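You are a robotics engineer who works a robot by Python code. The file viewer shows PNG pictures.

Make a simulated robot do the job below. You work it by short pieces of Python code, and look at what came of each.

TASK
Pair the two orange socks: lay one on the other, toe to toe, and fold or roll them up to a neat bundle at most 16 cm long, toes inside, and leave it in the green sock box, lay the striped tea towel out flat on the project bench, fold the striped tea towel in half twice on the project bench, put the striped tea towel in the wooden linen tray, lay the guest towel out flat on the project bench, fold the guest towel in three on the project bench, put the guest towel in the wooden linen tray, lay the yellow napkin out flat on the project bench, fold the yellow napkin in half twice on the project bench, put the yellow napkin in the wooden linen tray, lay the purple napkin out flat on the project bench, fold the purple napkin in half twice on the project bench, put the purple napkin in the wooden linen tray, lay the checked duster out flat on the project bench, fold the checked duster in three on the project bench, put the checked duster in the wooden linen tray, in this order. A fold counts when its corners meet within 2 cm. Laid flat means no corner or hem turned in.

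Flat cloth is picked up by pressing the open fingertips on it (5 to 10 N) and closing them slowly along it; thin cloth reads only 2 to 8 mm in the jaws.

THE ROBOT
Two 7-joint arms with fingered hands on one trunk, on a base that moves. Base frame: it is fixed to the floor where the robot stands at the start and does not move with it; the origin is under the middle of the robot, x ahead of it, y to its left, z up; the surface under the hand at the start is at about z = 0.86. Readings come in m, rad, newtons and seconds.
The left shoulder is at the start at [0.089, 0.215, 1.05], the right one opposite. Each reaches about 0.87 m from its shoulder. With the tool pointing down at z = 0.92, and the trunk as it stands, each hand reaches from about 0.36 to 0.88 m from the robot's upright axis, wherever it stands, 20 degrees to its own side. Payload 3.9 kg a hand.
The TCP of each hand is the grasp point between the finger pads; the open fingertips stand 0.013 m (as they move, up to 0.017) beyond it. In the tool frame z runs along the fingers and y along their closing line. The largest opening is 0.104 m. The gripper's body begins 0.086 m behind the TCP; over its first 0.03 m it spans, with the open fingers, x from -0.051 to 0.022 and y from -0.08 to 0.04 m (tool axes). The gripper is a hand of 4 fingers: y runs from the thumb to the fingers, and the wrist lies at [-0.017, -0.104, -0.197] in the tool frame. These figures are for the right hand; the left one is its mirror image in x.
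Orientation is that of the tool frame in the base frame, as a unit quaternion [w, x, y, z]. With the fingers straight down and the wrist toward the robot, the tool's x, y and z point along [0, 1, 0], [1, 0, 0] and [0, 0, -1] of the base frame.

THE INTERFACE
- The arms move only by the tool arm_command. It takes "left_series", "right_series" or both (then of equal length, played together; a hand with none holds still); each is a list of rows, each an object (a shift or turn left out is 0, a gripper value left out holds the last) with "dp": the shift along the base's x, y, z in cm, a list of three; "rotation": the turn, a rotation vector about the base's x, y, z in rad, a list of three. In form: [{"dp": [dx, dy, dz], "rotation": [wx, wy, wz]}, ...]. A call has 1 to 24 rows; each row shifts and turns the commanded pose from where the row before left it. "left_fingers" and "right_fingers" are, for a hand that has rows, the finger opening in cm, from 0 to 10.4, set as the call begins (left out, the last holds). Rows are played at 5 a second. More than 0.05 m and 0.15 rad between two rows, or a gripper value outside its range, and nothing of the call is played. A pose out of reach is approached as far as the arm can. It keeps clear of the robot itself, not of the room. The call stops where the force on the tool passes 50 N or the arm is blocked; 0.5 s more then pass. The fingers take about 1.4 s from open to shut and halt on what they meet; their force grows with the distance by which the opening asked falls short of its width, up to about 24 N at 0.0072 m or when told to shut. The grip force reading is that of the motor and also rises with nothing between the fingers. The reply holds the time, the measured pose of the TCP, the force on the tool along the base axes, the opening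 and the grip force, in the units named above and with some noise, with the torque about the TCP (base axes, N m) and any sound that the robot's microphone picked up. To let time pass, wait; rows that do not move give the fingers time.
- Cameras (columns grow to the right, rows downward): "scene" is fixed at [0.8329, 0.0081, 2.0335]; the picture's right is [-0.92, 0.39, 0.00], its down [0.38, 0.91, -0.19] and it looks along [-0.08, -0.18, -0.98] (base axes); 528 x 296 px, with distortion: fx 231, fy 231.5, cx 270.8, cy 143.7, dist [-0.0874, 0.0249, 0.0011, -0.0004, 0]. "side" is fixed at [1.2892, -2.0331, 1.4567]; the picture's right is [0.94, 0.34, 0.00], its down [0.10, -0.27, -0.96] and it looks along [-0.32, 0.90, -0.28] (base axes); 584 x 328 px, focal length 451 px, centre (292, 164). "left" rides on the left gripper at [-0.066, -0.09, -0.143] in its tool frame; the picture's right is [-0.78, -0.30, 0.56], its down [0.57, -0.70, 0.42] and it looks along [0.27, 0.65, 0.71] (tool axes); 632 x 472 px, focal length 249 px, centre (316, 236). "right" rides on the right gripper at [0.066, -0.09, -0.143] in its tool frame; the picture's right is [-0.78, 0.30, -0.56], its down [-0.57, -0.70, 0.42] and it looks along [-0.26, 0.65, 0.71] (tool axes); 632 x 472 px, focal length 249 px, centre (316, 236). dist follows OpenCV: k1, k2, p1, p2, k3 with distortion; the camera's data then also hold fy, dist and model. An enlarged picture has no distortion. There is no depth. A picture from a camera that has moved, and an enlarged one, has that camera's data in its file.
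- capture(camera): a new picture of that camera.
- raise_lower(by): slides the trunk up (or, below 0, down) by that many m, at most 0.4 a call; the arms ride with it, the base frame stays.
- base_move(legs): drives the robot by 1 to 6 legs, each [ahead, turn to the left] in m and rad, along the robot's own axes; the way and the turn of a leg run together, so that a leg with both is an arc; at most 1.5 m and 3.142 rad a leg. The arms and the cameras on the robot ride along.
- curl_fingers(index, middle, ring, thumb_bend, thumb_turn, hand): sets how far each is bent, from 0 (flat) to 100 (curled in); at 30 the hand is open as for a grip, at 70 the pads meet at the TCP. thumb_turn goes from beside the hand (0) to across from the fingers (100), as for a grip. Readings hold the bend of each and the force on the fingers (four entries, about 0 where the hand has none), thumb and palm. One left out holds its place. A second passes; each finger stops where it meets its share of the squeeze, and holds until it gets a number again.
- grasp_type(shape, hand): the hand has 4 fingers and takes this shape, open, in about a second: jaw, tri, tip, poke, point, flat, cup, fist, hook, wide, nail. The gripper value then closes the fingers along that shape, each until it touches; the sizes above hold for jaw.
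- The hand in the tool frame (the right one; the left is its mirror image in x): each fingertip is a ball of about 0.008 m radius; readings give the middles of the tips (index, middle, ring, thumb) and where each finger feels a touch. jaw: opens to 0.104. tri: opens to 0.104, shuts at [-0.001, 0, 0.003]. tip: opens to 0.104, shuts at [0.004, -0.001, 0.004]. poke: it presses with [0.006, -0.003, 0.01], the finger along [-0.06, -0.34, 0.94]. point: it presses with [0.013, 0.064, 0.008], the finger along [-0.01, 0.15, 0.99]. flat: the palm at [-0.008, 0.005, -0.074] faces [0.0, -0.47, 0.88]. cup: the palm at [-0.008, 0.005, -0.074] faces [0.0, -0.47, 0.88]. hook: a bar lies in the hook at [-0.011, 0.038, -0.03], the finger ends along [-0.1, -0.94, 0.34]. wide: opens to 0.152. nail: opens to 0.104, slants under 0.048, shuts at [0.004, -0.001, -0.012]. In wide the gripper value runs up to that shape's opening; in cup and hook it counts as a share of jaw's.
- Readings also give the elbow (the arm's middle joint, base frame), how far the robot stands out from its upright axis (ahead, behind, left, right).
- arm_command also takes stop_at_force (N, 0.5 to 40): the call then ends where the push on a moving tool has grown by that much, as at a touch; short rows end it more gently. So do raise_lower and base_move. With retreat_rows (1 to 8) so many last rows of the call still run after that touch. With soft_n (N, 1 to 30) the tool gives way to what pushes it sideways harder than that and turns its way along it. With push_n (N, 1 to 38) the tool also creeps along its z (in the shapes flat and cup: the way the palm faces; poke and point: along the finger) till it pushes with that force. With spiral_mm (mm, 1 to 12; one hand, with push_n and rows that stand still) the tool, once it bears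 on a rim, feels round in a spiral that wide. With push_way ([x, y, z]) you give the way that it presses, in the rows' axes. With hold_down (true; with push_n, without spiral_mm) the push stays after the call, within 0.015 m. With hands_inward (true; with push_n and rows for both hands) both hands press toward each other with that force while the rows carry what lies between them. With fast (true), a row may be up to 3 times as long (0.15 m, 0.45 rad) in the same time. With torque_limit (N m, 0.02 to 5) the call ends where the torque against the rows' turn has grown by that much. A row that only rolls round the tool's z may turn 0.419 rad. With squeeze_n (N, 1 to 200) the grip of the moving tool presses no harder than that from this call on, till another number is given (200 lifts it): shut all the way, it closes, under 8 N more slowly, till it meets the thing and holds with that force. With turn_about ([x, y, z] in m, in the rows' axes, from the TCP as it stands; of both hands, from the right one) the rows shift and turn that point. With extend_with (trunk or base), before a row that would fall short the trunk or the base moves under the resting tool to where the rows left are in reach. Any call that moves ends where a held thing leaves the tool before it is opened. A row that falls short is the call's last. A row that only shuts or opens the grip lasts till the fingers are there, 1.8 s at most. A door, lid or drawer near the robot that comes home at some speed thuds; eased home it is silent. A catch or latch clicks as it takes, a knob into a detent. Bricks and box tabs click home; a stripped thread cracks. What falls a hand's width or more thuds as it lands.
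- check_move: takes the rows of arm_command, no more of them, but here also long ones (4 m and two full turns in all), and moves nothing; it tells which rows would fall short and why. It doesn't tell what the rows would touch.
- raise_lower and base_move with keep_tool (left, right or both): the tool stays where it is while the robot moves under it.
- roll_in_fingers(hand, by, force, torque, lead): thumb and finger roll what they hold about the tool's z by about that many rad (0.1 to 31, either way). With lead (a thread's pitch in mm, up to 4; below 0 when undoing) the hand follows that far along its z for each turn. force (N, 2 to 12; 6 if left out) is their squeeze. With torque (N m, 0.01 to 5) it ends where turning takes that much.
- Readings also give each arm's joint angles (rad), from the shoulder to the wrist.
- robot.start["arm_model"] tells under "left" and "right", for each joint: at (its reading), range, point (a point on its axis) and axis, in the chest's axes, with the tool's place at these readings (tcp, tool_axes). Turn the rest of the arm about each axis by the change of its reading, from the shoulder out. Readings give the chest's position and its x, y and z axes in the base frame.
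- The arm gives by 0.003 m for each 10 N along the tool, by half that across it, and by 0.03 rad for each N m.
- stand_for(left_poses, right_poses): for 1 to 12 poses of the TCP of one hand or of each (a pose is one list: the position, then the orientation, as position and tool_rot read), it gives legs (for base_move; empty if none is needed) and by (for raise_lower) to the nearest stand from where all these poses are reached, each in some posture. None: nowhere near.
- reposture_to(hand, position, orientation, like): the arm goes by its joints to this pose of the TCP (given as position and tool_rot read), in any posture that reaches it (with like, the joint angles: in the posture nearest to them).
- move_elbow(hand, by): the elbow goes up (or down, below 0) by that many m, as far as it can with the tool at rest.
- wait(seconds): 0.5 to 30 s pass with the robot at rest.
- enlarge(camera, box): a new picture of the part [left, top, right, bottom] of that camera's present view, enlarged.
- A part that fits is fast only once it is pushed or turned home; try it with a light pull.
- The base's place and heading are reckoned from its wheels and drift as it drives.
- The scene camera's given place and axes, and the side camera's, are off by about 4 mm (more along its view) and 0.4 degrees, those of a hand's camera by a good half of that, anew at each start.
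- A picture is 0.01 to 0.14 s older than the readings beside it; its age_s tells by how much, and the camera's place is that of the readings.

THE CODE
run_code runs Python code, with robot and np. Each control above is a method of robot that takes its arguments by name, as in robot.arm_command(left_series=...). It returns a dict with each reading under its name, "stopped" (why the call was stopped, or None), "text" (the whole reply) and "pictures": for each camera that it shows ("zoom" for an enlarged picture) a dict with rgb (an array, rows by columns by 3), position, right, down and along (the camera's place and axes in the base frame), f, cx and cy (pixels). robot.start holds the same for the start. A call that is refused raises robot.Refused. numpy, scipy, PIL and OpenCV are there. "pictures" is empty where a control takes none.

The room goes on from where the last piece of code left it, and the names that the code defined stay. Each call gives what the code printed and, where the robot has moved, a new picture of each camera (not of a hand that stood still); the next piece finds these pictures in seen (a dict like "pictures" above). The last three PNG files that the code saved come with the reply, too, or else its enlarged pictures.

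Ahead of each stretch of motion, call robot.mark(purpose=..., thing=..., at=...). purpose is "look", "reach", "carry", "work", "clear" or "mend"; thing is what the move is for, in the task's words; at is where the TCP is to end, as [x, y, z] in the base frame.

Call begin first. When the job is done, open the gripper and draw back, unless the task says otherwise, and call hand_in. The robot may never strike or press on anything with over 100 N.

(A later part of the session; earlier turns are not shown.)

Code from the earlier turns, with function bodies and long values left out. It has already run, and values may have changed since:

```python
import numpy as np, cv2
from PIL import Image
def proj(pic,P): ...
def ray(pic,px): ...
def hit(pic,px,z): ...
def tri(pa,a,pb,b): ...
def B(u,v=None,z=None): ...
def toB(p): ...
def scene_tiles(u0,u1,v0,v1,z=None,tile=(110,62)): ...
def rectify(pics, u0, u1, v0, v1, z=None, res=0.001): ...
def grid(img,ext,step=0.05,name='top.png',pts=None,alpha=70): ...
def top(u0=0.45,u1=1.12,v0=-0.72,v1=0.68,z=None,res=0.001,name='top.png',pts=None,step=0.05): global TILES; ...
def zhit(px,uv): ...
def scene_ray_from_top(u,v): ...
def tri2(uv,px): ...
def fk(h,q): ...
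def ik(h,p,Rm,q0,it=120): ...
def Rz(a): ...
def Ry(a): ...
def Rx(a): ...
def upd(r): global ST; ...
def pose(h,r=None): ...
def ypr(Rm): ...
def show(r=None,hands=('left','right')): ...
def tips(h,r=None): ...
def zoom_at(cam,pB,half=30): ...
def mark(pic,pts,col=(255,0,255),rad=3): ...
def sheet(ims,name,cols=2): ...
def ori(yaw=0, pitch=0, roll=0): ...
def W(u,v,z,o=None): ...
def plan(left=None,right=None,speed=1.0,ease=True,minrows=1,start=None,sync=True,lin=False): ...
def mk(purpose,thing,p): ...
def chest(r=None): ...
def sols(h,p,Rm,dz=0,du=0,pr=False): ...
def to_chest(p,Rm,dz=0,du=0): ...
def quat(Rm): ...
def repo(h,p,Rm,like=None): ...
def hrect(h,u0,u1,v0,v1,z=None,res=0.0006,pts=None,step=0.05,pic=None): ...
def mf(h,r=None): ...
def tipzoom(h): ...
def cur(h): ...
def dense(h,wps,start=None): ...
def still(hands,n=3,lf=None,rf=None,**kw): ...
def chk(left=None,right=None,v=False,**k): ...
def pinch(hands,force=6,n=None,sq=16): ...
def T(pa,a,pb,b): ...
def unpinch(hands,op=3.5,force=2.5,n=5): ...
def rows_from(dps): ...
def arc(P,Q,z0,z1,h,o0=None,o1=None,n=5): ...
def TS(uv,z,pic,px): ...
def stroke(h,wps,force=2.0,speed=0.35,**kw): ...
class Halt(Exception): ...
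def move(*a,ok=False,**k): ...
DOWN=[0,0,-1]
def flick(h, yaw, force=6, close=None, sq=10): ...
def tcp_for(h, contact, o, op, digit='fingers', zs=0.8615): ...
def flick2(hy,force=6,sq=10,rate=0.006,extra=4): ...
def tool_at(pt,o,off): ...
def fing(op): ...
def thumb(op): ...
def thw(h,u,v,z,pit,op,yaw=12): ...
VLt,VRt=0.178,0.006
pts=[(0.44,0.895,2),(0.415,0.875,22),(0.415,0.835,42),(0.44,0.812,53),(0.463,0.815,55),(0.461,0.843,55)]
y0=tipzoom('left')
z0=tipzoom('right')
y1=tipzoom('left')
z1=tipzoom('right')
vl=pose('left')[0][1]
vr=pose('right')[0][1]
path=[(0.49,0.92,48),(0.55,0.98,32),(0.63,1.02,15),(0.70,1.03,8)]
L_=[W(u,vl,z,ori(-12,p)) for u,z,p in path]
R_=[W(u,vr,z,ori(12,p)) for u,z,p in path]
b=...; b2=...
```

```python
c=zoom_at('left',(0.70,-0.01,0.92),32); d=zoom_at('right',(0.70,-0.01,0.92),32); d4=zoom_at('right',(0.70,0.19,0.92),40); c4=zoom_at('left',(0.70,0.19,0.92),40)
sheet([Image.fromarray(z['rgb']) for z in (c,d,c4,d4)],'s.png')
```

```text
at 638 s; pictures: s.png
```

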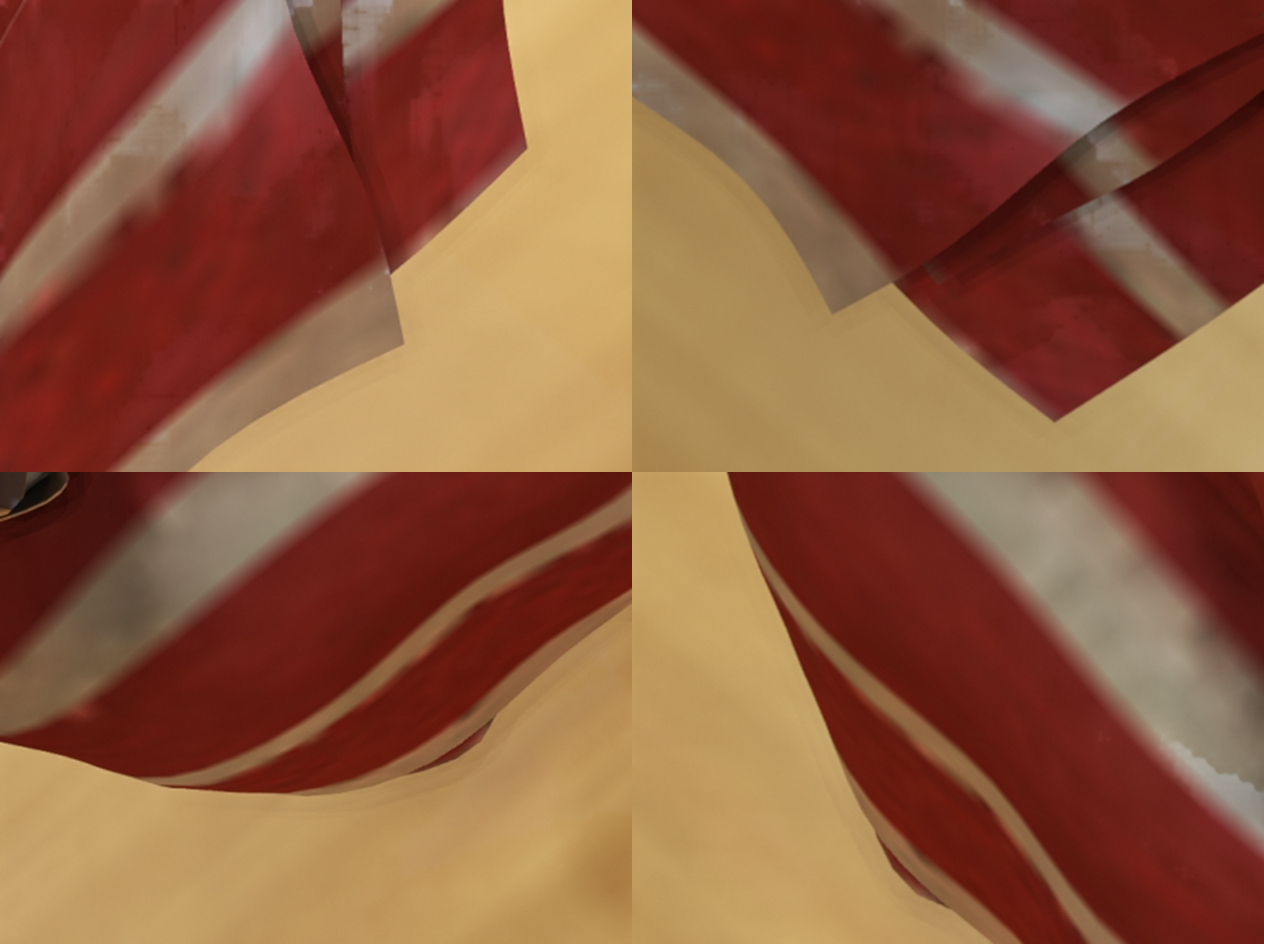

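```python
print('outer-left',T(c,(403,344),d,(201,314)),'inner-right',T(c,(527,148),d,(423,421)))
for px in [(307,285)]:
    d_=toB(ray(d,px)); p0=toB(d['position']); print([np.round(p0+(u-p0[0])/d_[0]*d_,3).tolist() for u in (0.695,0.70,0.705)])
print(T(b2,(280,188),d,(423,421)),T(b2,(298,188),d,(423,421)))
```

```text
outer-left (array([ 0.688, -0.004,  0.919]), np.float64(0.0013)) inner-right (array([ 0.699, -0.032,  0.91 ]), np.float64(0.0009))
[[0.695, -0.011, 0.922], [0.7, -0.014, 0.912], [0.705, -0.016, 0.902]]
(array([ 0.697, -0.027,  0.918]), np.float64(0.0068)) (array([ 0.699, -0.026,  0.918]), np.float64(0.0116))
at 638 s; pictures: none, as the robot has not moved
```

```python
path=[(0.62,1.02,0),(0.555,1.005,-7),(0.55,0.992,-9),(0.585,0.975,-13),(0.625,0.945,-19),(0.66,0.912,-26),(0.685,0.887,-30)]
L_=[W(u,vl,z,ori(-12,p)) for u,z,p in path]; R_=[W(u,vr,z,ori(12,p)) for u,z,p in path]
if chk(L_,R_):
    mk('work','striped tea towel',R_[-1][0])
    move(L_,R_,speed=0.55,hold=1); show()
    b=zoom_at('side',(0.64,0.08,0.88),30); c=zoom_at('left',(0.60,0.02,0.87),110); d=zoom_at('right',(0.60,0.0,0.87),110); b2=zoom_at('side',(0.58,-0.02,0.87),14)
    sheet([Image.fromarray(z['rgb']) for z in (c,d,b,b2)],'s.png')
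```

```text
t 641.7 stopped None
 left  p [0.6873 0.1776 0.886 ] ypr [-11.8  29.6   0.4] F [-0.2 -0.6  0.3] open 0.0002 gf 9.2 ff [0.1, 0.0, 0.0, 0.0, 0.0, 0.0] elb [0.39 0.36 1.09]
 right p [0.6822 0.008  0.8853] ypr [11.8 30.1 -0.3] F [ 0.1  0.  -0.3] open 0.0001 gf 8.3 ff [0.1, 0.0, 0.0, 0.0, 0.0, 0.0] elb [ 0.43 -0.24  1.16]
at 642 s; pictures: scene, right, left, side, s.png
```

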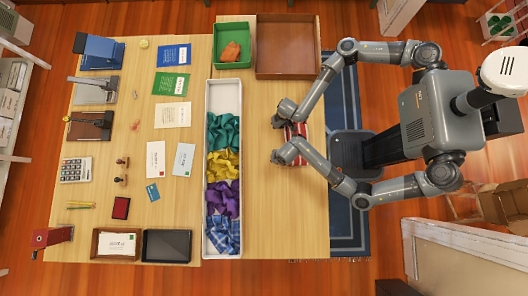

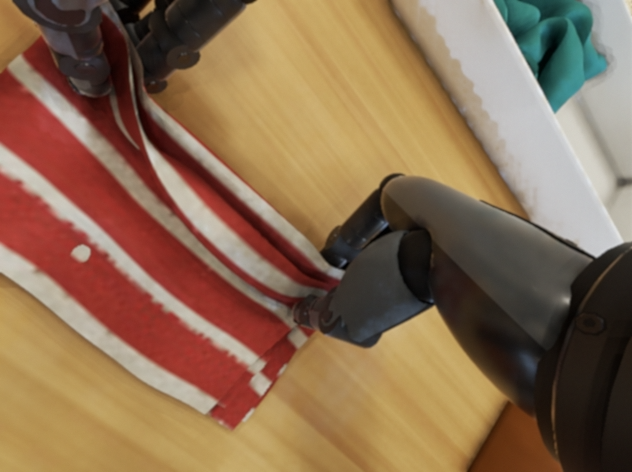

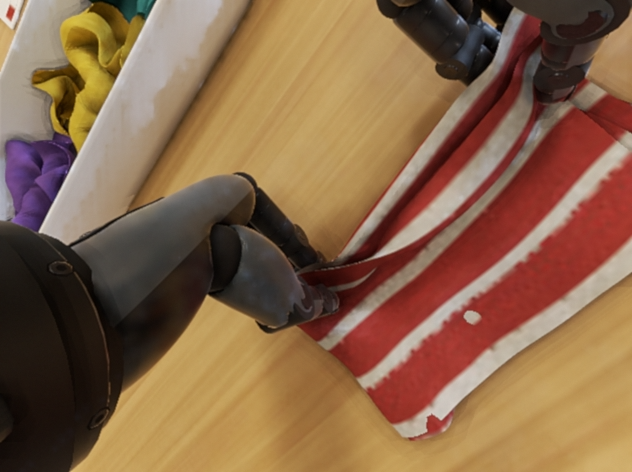

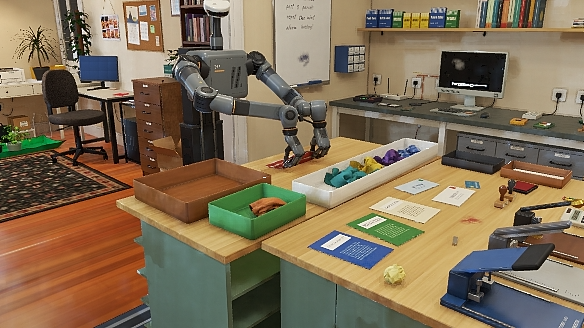

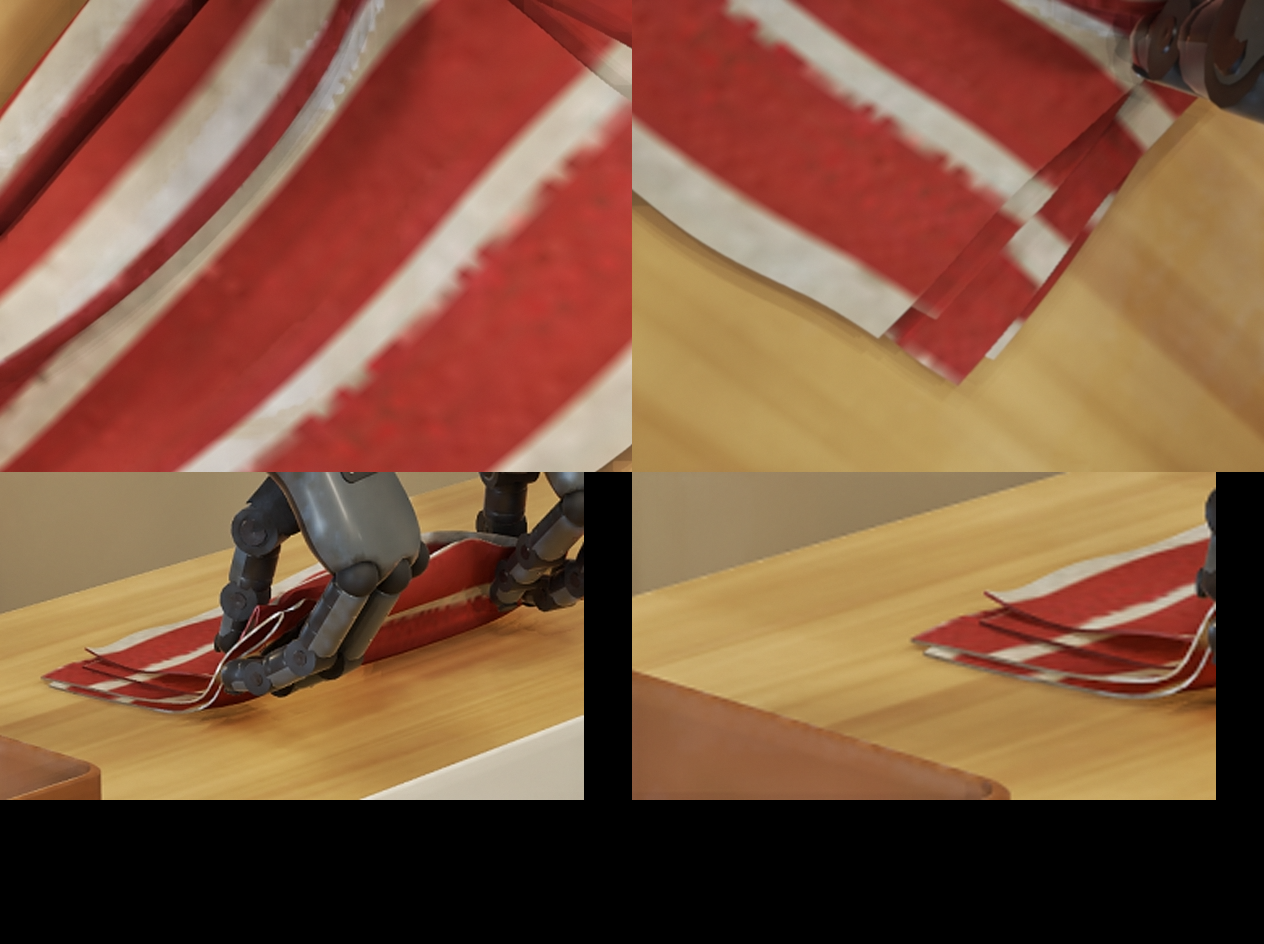

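```python
path=[(0.695,0.89,-30),(0.72,0.90,-28),(0.735,0.935,-18)]
L_=[W(u,vl,z,ori(-12,p)) for u,z,p in path]+[W(0.70,0.27,0.96,ori(-45,-5))]; R_=[W(u,vr,z,ori(12,p)) for u,z,p in path]+[W(0.69,-0.09,0.96,ori(40,-8))]
if chk(L_,R_):
    mk('clear','striped tea towel',R_[-1][0])
    still(['left','right'],3,lf=2.4,rf=2.4)
    move(L_,R_,speed=0.7,hold=1); show()
    img,ext=top(0.47,0.82,-0.15,0.3,res=0.0005)
    b=zoom_at('side',(0.64,0.08,0.88),30); c=zoom_at('left',(0.63,0.12,0.87),120); d=zoom_at('right',(0.62,0.03,0.87),120)
    sheet([Image.fromarray(z['rgb']) for z in (c,d,b)],'s.png')
```

```text
t 645.8 stopped None
 left  p [0.7003 0.2687 0.9606] ypr [-45.2   4.8   0.4] F [-0.1 -0.3 -0.2] open 0.0243 gf 0.0 ff [0.0, 0.0, 0.1, 0.0, 0.0, 0.0] elb [0.33 0.47 1.1 ]
 right p [ 0.6925 -0.0906  0.9603] ypr [40.1  7.9  0.1] F [ 1.2 -0.4 -0.4] open 0.0236 gf 0.0 ff [0.1, 0.0, 0.1, 0.0, 0.0, 0.0] elb [ 0.36 -0.36  1.2 ]
at 646 s; pictures: scene, right, left, side, top.png, s.png
```

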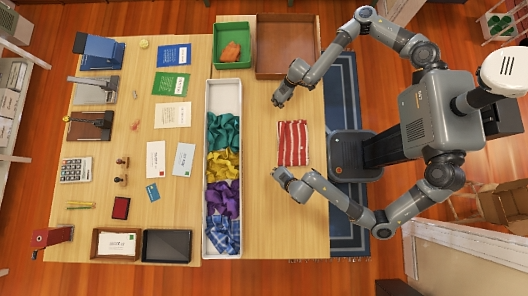

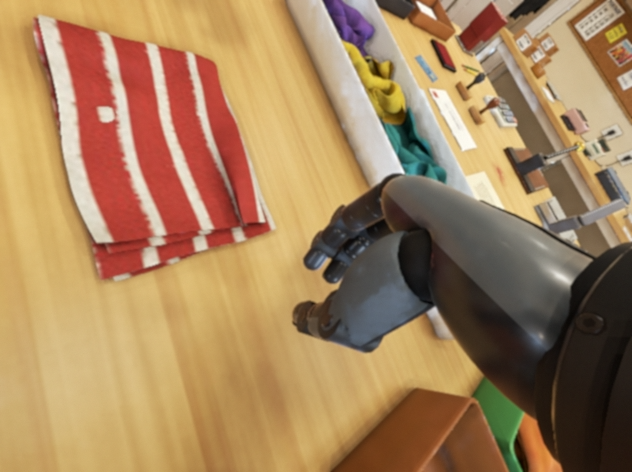

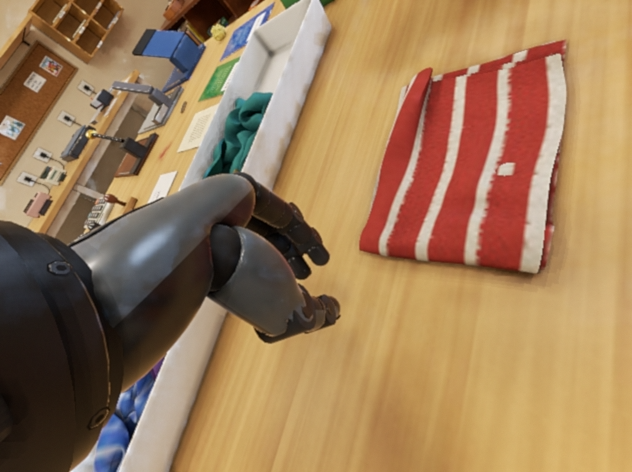

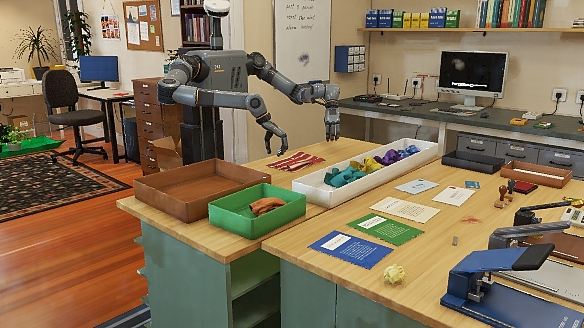

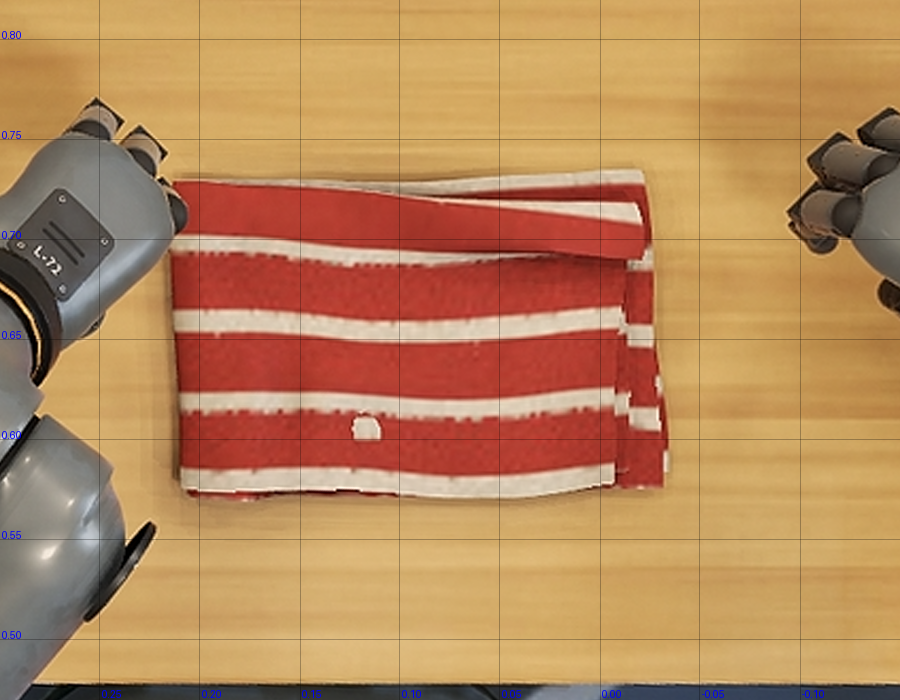

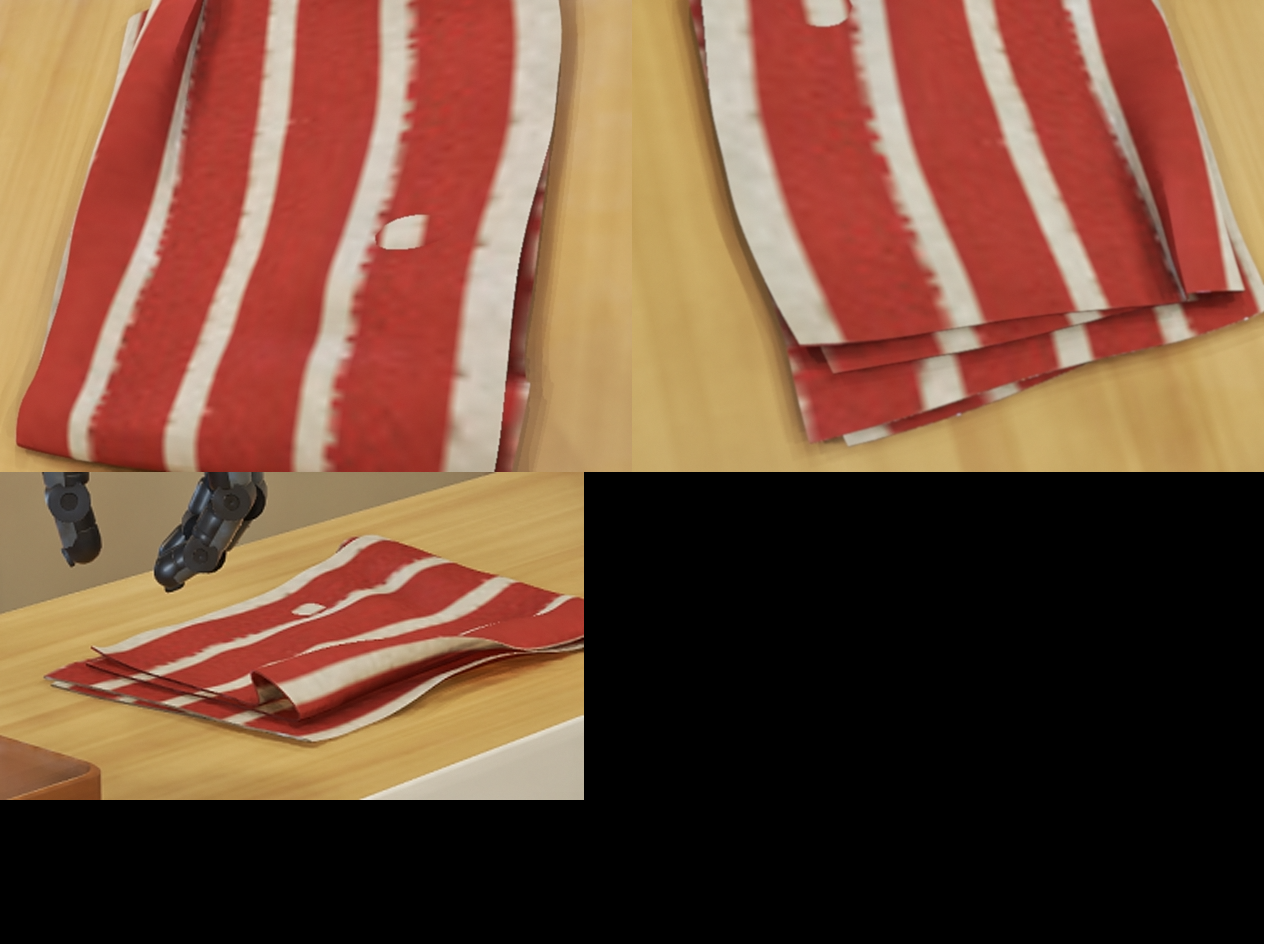

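```python
oL=ori(-90,-6); oR=ori(88,-14)
pL=tcp_for('left',(0.592,0.198),oL,2.4,zs=0.866); pR=tcp_for('right',(0.594,0.108),oR,4.0,zs=0.866)
L_=[W(0.63,0.24,0.935,ori(-75,-6)),(pL+[0,0.003,0.025],oL),(pL+[0,0,0.003],oL)]
R_=[W(0.62,0.02,0.945,ori(70,-12)),(pR+[0,-0.003,0.025],oR),(pR+[0,0,0.003],oR)]
R2=[(pR+[-0.002,-0.125,0],oR)]
if chk(L_+[L_[-1]],R_+R2):
    mk('mend','striped tea towel',R2[-1][0])
    move(L_,R_,speed=0.8,rf=4.0)
    still(['left'],4,push_n=7,push_way=DOWN,hold_down=True)
    still(['right'],3,push_n=2.5,push_way=DOWN); show()
    dz=pose('right')[0][2]-pR[2]
    stroke('right',[(p+[0,0,dz],o) for p,o in R2],force=2.5,speed=0.3,push_way=DOWN); show()
    b=zoom_at('side',(0.64,0.05,0.88),26); d=tipzoom('right'); c=zoom_at('left',(0.6,0.0,0.87),70)
    sheet([Image.fromarray(z['rgb']) for z in (c,d,b)],'s.png')
    img,ext=top(0.47,0.82,-0.15,0.3,res=0.0005)
```

```text
t 650.6 stopped None
 left  p [0.591  0.2185 0.8789] ypr [-90.2   5.7   0.3] F [-0.1  0.6  5.6] open 0.0245 gf 0.1 ff [0.0, 0.0, 0.0, 0.0, 0.0, 0.0] elb [0.3  0.48 1.08]
 right p [0.5943 0.0804 0.8844] ypr [88.2 14.   0.1] F [ 0.5 -1.4  0.3] open 0.0384 gf 0.0 ff [0.0, 0.1, 0.1, 0.0, 0.0, 0.1] elb [ 0.42 -0.27  1.16]
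t 653.3 stopped None
 left  p [0.5903 0.2171 0.8778] ypr [-90.1   5.6   0.3] F [ 0.6 -0.3  8.1] open 0.0256 gf 0.0 ff [0.0, 0.0, 0.1, 0.1, 0.1, 0.0] elb [0.3  0.48 1.08]
 right p [ 0.5899 -0.0451  0.8835] ypr [88.2 14.   0.1] F [0.8 0.2 0.2] open 0.0393 gf 0.2 ff [0.1, 0.0, 0.1, 0.0, 0.1, 0.1] elb [ 0.37 -0.35  1.18]
at 653 s; pictures: scene, right, left, side, s.png, top.png
```

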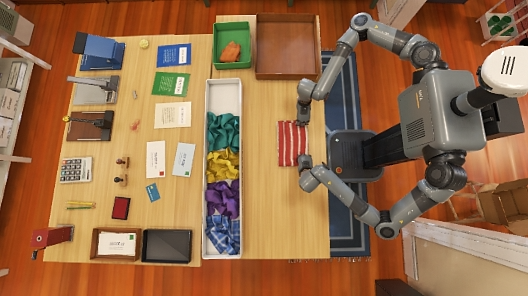

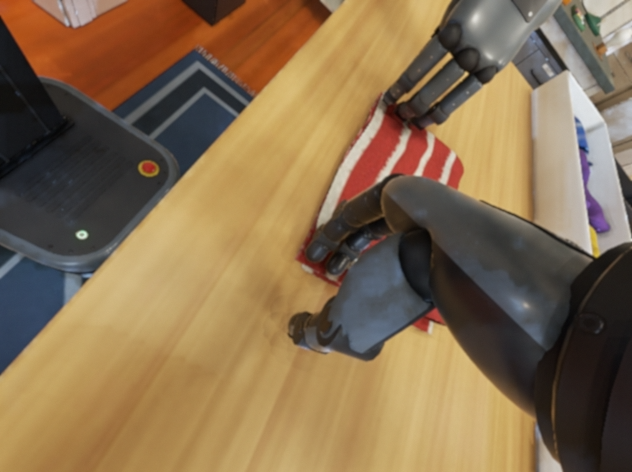

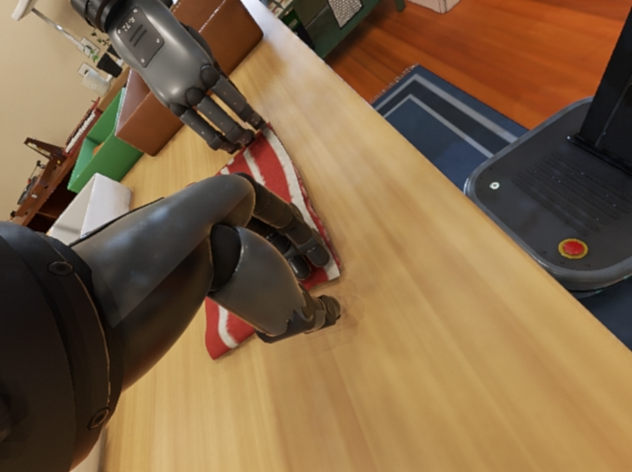

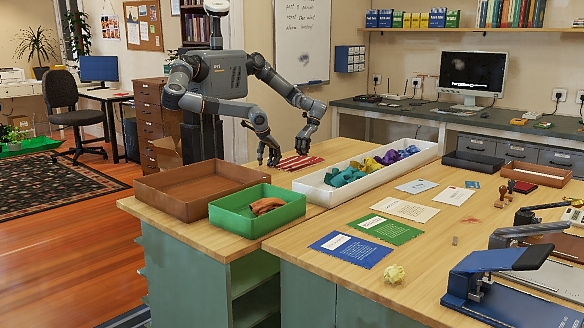

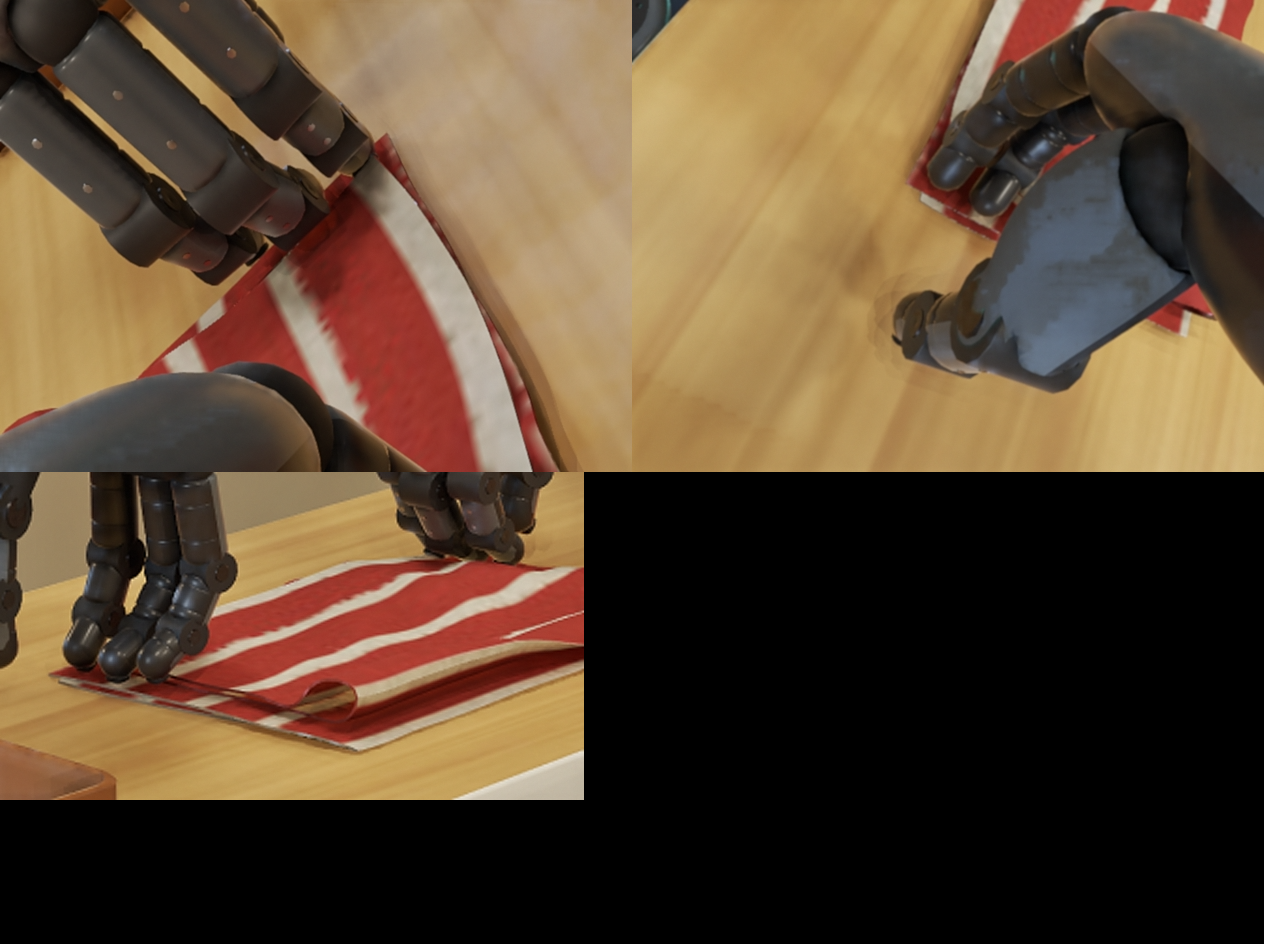

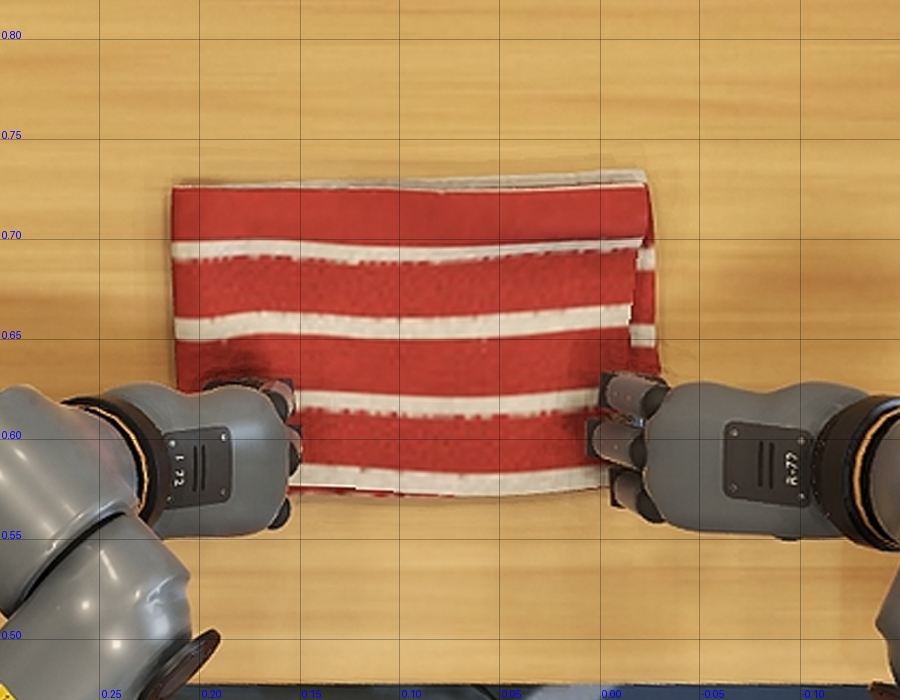

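```python
p,o=pose('right')
move(None,[(p+[0,-0.004,0.02],o),(p+[0.0,-0.005,0.05],ori(80,-14))],speed=0.6,hold=1)
d=zoom_at('right',(0.58,-0.02,0.865),45); c=zoom_at('left',(0.58,-0.02,0.865),30); b=zoom_at('side',(0.59,-0.02,0.87),12)
im=hrect('right',0.54,0.66,-0.07,0.05,z=0.864,res=0.00025,step=0.01)
sheet([Image.fromarray(z['rgb']) for z in (c,d,b)]+[im],'s.png')
```

```text
at 655 s; pictures: scene, right, side, s.png
```

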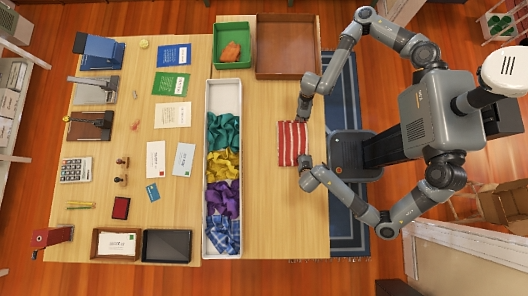

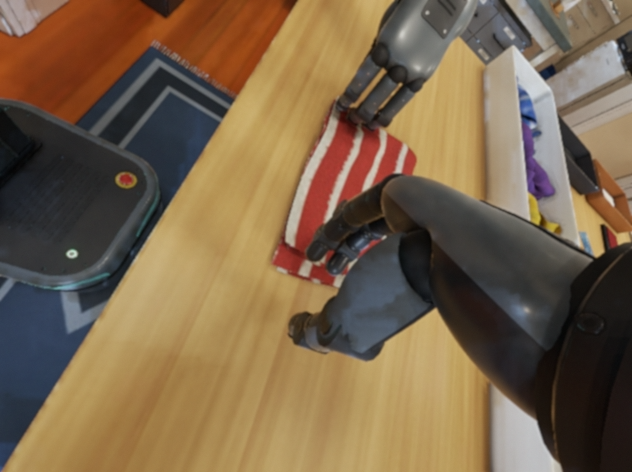

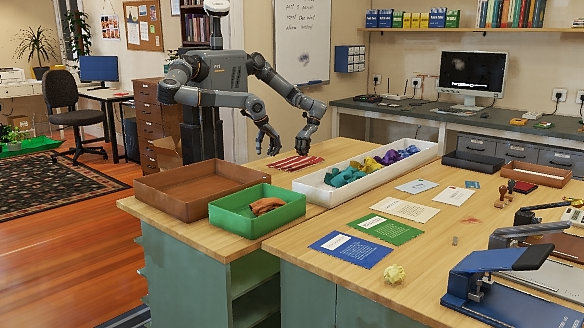

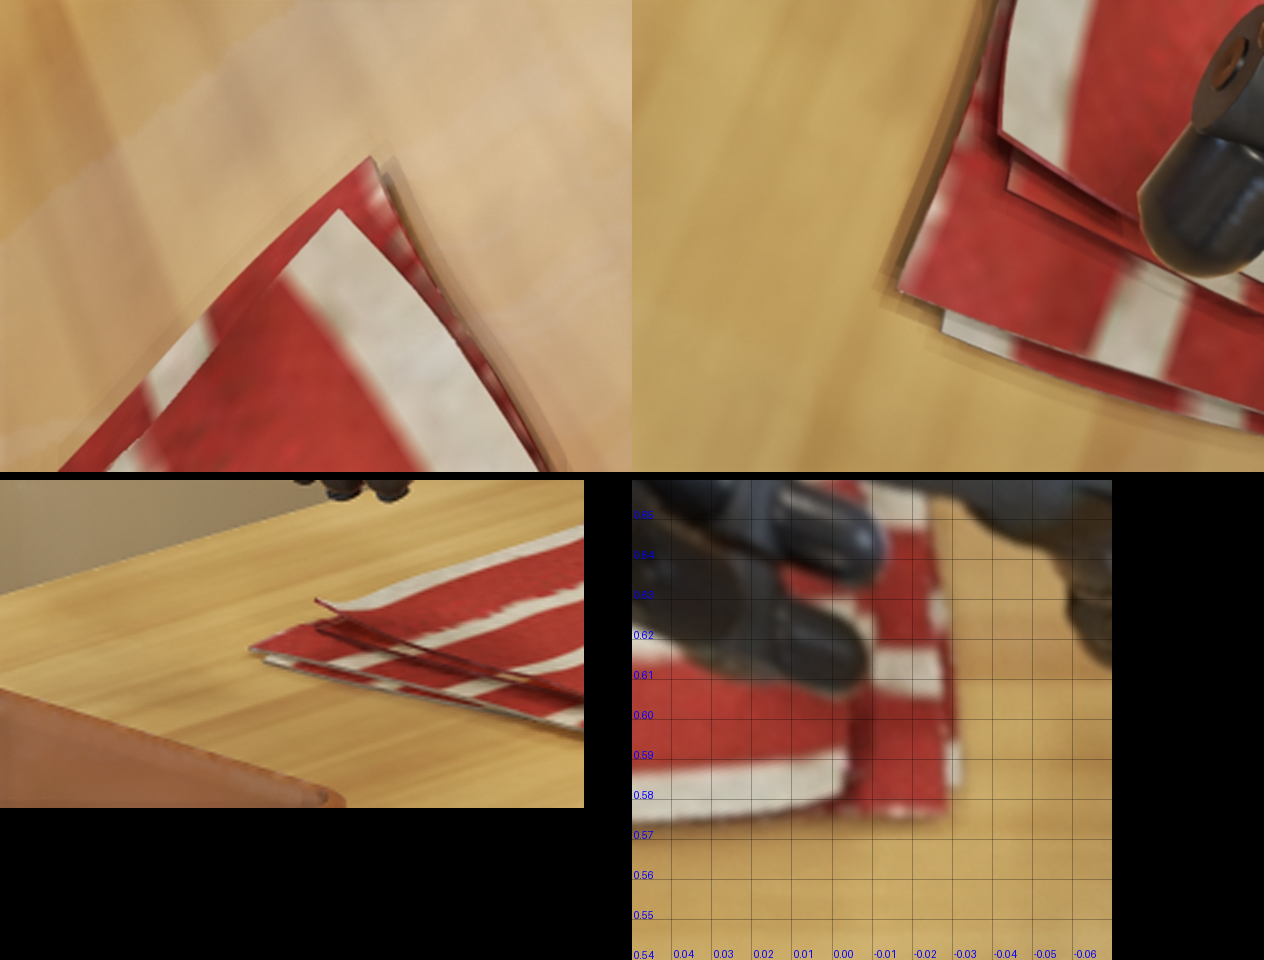

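```python
oL=ori(-90,-6); pL=tcp_for('left',(0.672,0.196),oL,2.4,zs=0.866)
p,o=pose('left')
mk('mend','striped tea towel',pL)
move([(p+[0,0,0.022],o),(pL+[-0.01,0,0.025],oL),(pL+[0,0,0.012],oL)],None,speed=0.6,hold=1)
c=zoom_at('left',(0.58,0.20,0.866),45); d=zoom_at('right',(0.58,0.19,0.866),25); a=zoom_at('scene',(0.59,0.19,0.866),12)
sheet([Image.fromarray(z['rgb']) for z in (c,d,a)],'s.png')
```

```text
at 657 s; pictures: scene, left, side, s.png
```

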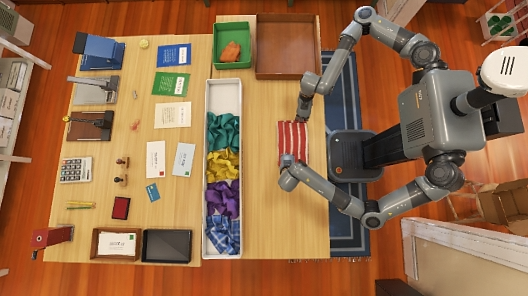

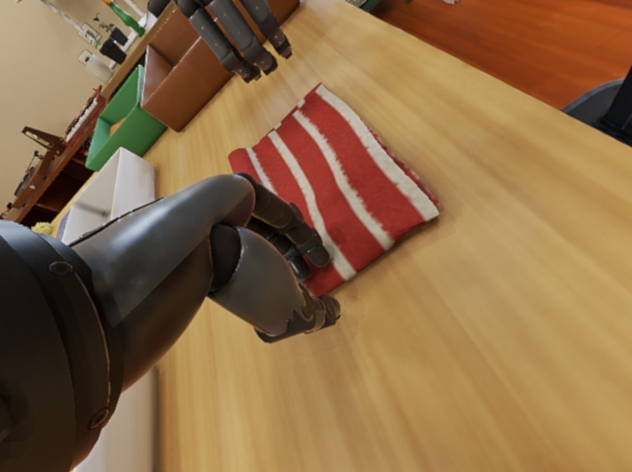

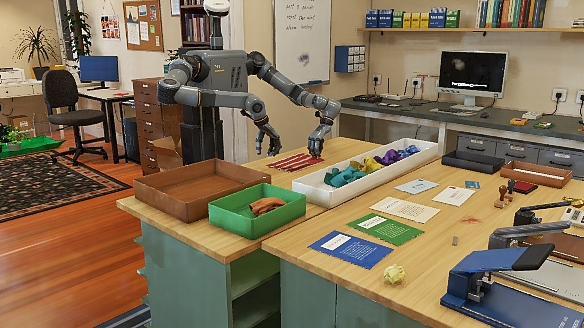

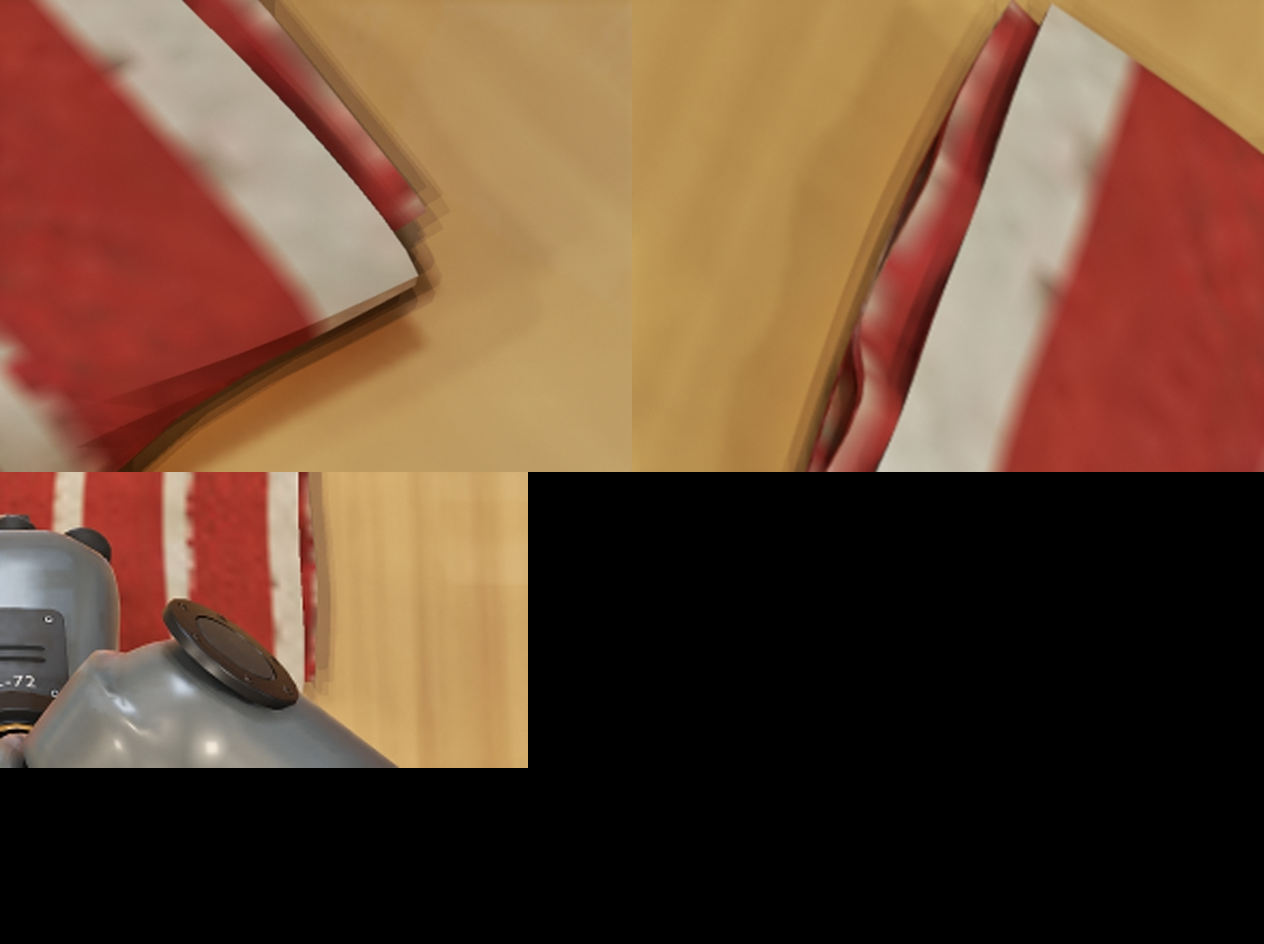

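```python
oR=ori(88,-14); pR=tcp_for('right',(0.594,0.075),oR,4.0,zs=0.866)
R_=[(pR+[0,-0.05,0.04],oR),(pR+[0,-0.003,0.02],oR),(pR+[0,0,0.0],oR)]
mk('mend','striped tea towel',pR+[0,-0.065,0])
move([(pL+[-0.008,0,0.002],oL)],R_,speed=0.7)
still(['left'],4,push_n=10,push_way=DOWN,hold_down=True)
still(['right'],4,push_n=4,push_way=DOWN); show(); print(mf('right'))
p,o=pose('right')
stroke('right',[(p+[0,-0.035,0],o)],force=4,speed=0.2,push_way=DOWN); show()
d=tipzoom('right'); c=zoom_at('left',(0.58,0.20,0.866),45); b=zoom_at('side',(0.59,-0.0,0.87),14)
sheet([Image.fromarray(z['rgb']) for z in (c,d,b)],'s.png')
img,ext=top(0.47,0.82,-0.15,0.3,res=0.0005)
```

```text
t 661.6 stopped None
 left  p [0.6632 0.2161 0.878 ] ypr [-90.1   5.7   0.4] F [-0.5  0.4  9.9] open 0.0238 gf 0.0 ff [0.0, 0.0, 0.0, 0.1, 0.0, 0.0] elb [0.35 0.43 1.09]
 right p [0.5907 0.0501 0.8827] ypr [87.8 13.4 -0.2] F [0.5 0.  2.3] open 0.039 gf 0.1 ff [0.1, 0.0, 0.0, 0.0, 0.1, 0.0] elb [ 0.41 -0.29  1.16]
[0.1 0.3 2.7]
t 663.1 stopped None
 left  p [0.6631 0.2164 0.878 ] ypr [-90.1   5.7   0.4] F [-1.   1.1 10.8] open 0.0245 gf 0.1 ff [0.1, 0.0, 0.0, 0.1, 0.0, 0.0] elb [0.35 0.43 1.09]
 right p [0.59   0.0169 0.8834] ypr [87.8 13.  -0.3] F [0.1 2.6 3.6] open 0.0398 gf 0.0 ff [0.1, 0.0, 0.0, 0.0, 0.0, 0.0] elb [ 0.39 -0.31  1.17]
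at 663 s; pictures: scene, right, left, side, s.png, top.png
```

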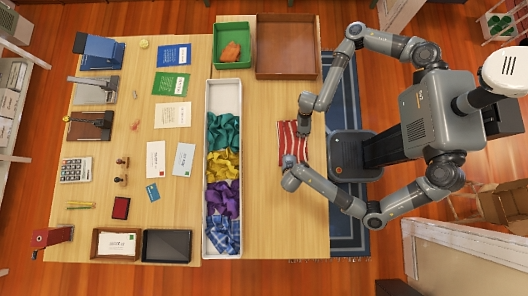

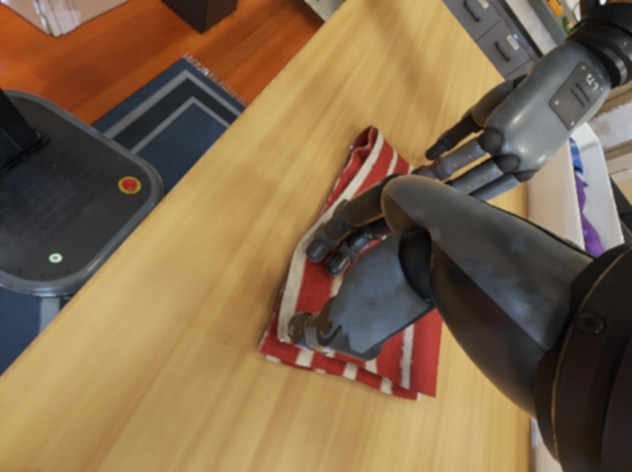

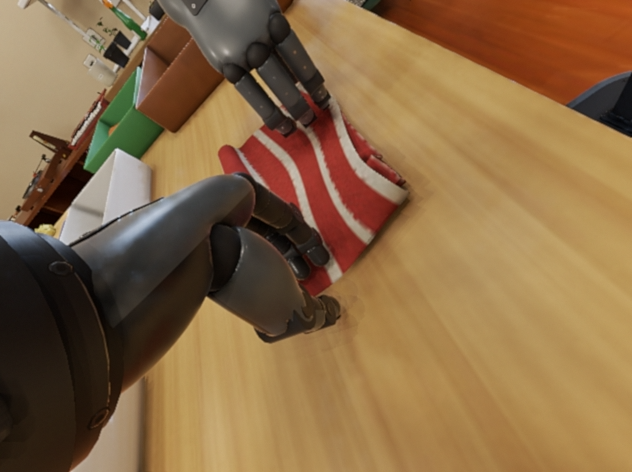

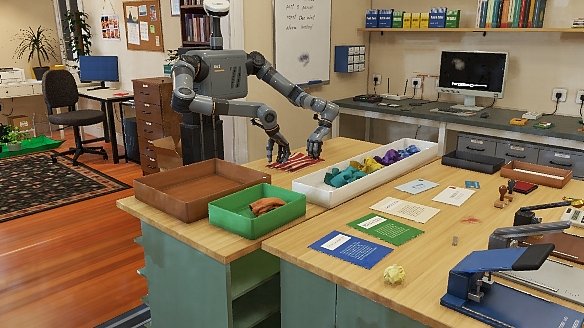

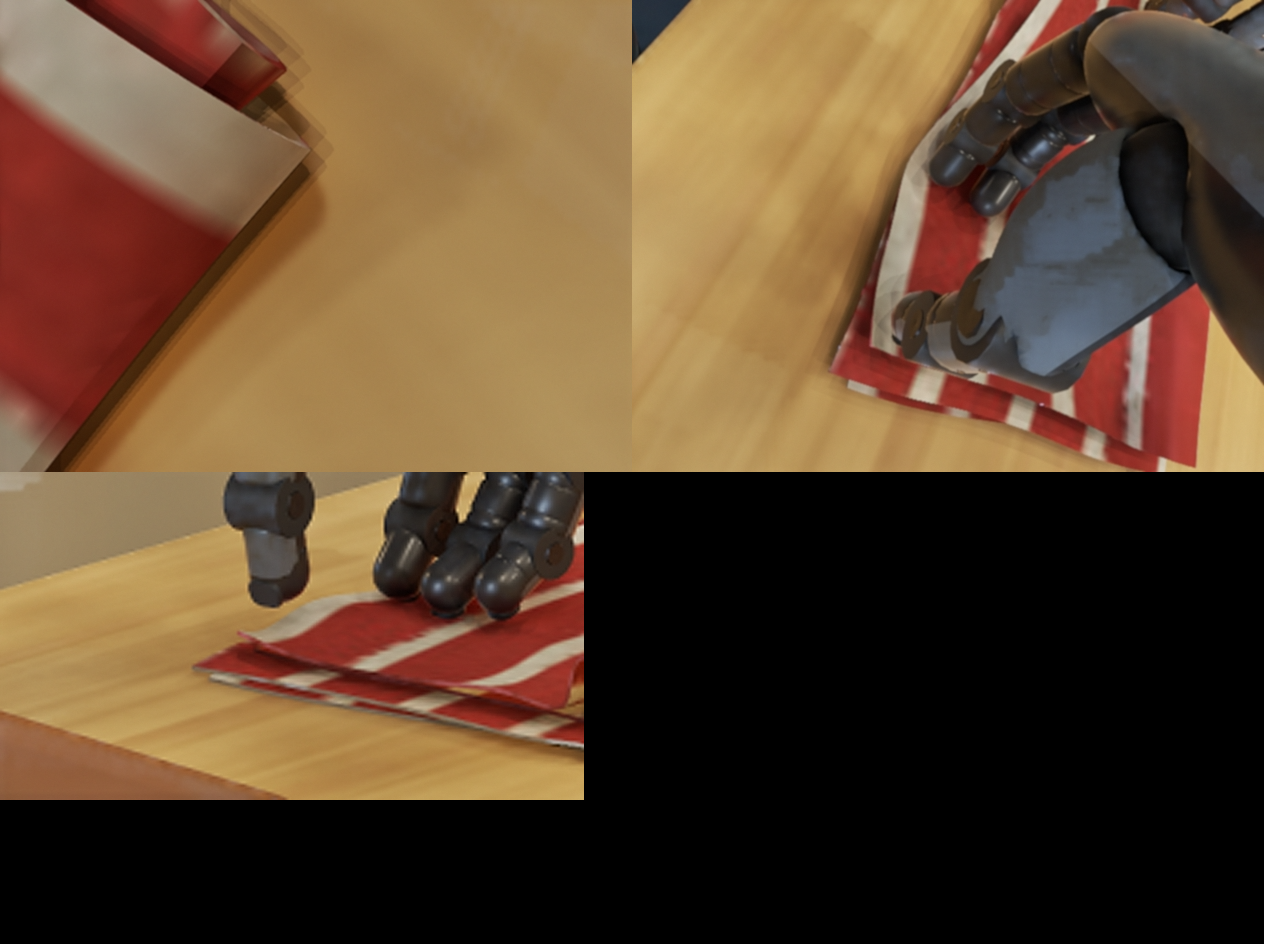

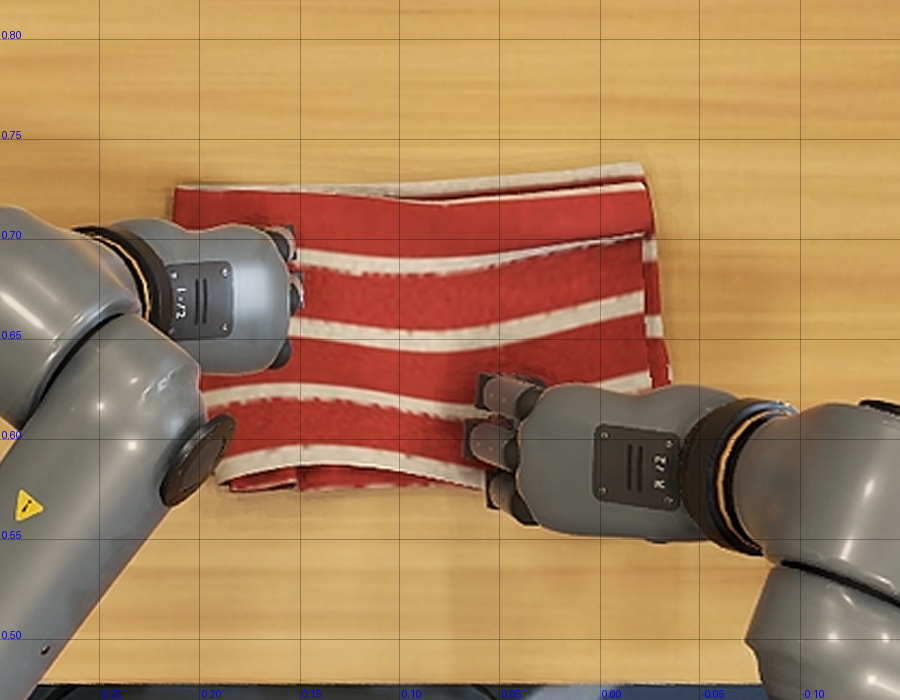

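```python
pl,ol=pose('left'); pr,orr=pose('right')
mk('clear','striped tea towel',(0.62,-0.08,0.96))
move([(pl+[0,0.003,0.03],ol),W(0.665,0.27,0.955,ori(-70,-3))],[(pr+[0,-0.003,0.03],orr),W(0.62,-0.08,0.955,ori(55,-8))],speed=0.8,hold=6)
img,ext=top(0.52,0.78,-0.10,0.26,res=0.0004,step=0.02)
d=zoom_at('right',(0.585,-0.03,0.865),40); b=zoom_at('side',(0.59,-0.02,0.87),12); b2=zoom_at('side',(0.65,0.08,0.87),28)
im=hrect('right',0.54,0.66,-0.07,0.05,z=0.864,res=0.00025,step=0.01)
sheet([Image.fromarray(z['rgb']) for z in (b2,d,b)]+[im],'s.png')
```

```text
at 666 s; pictures: scene, right, left, side, top.png, s.png
```

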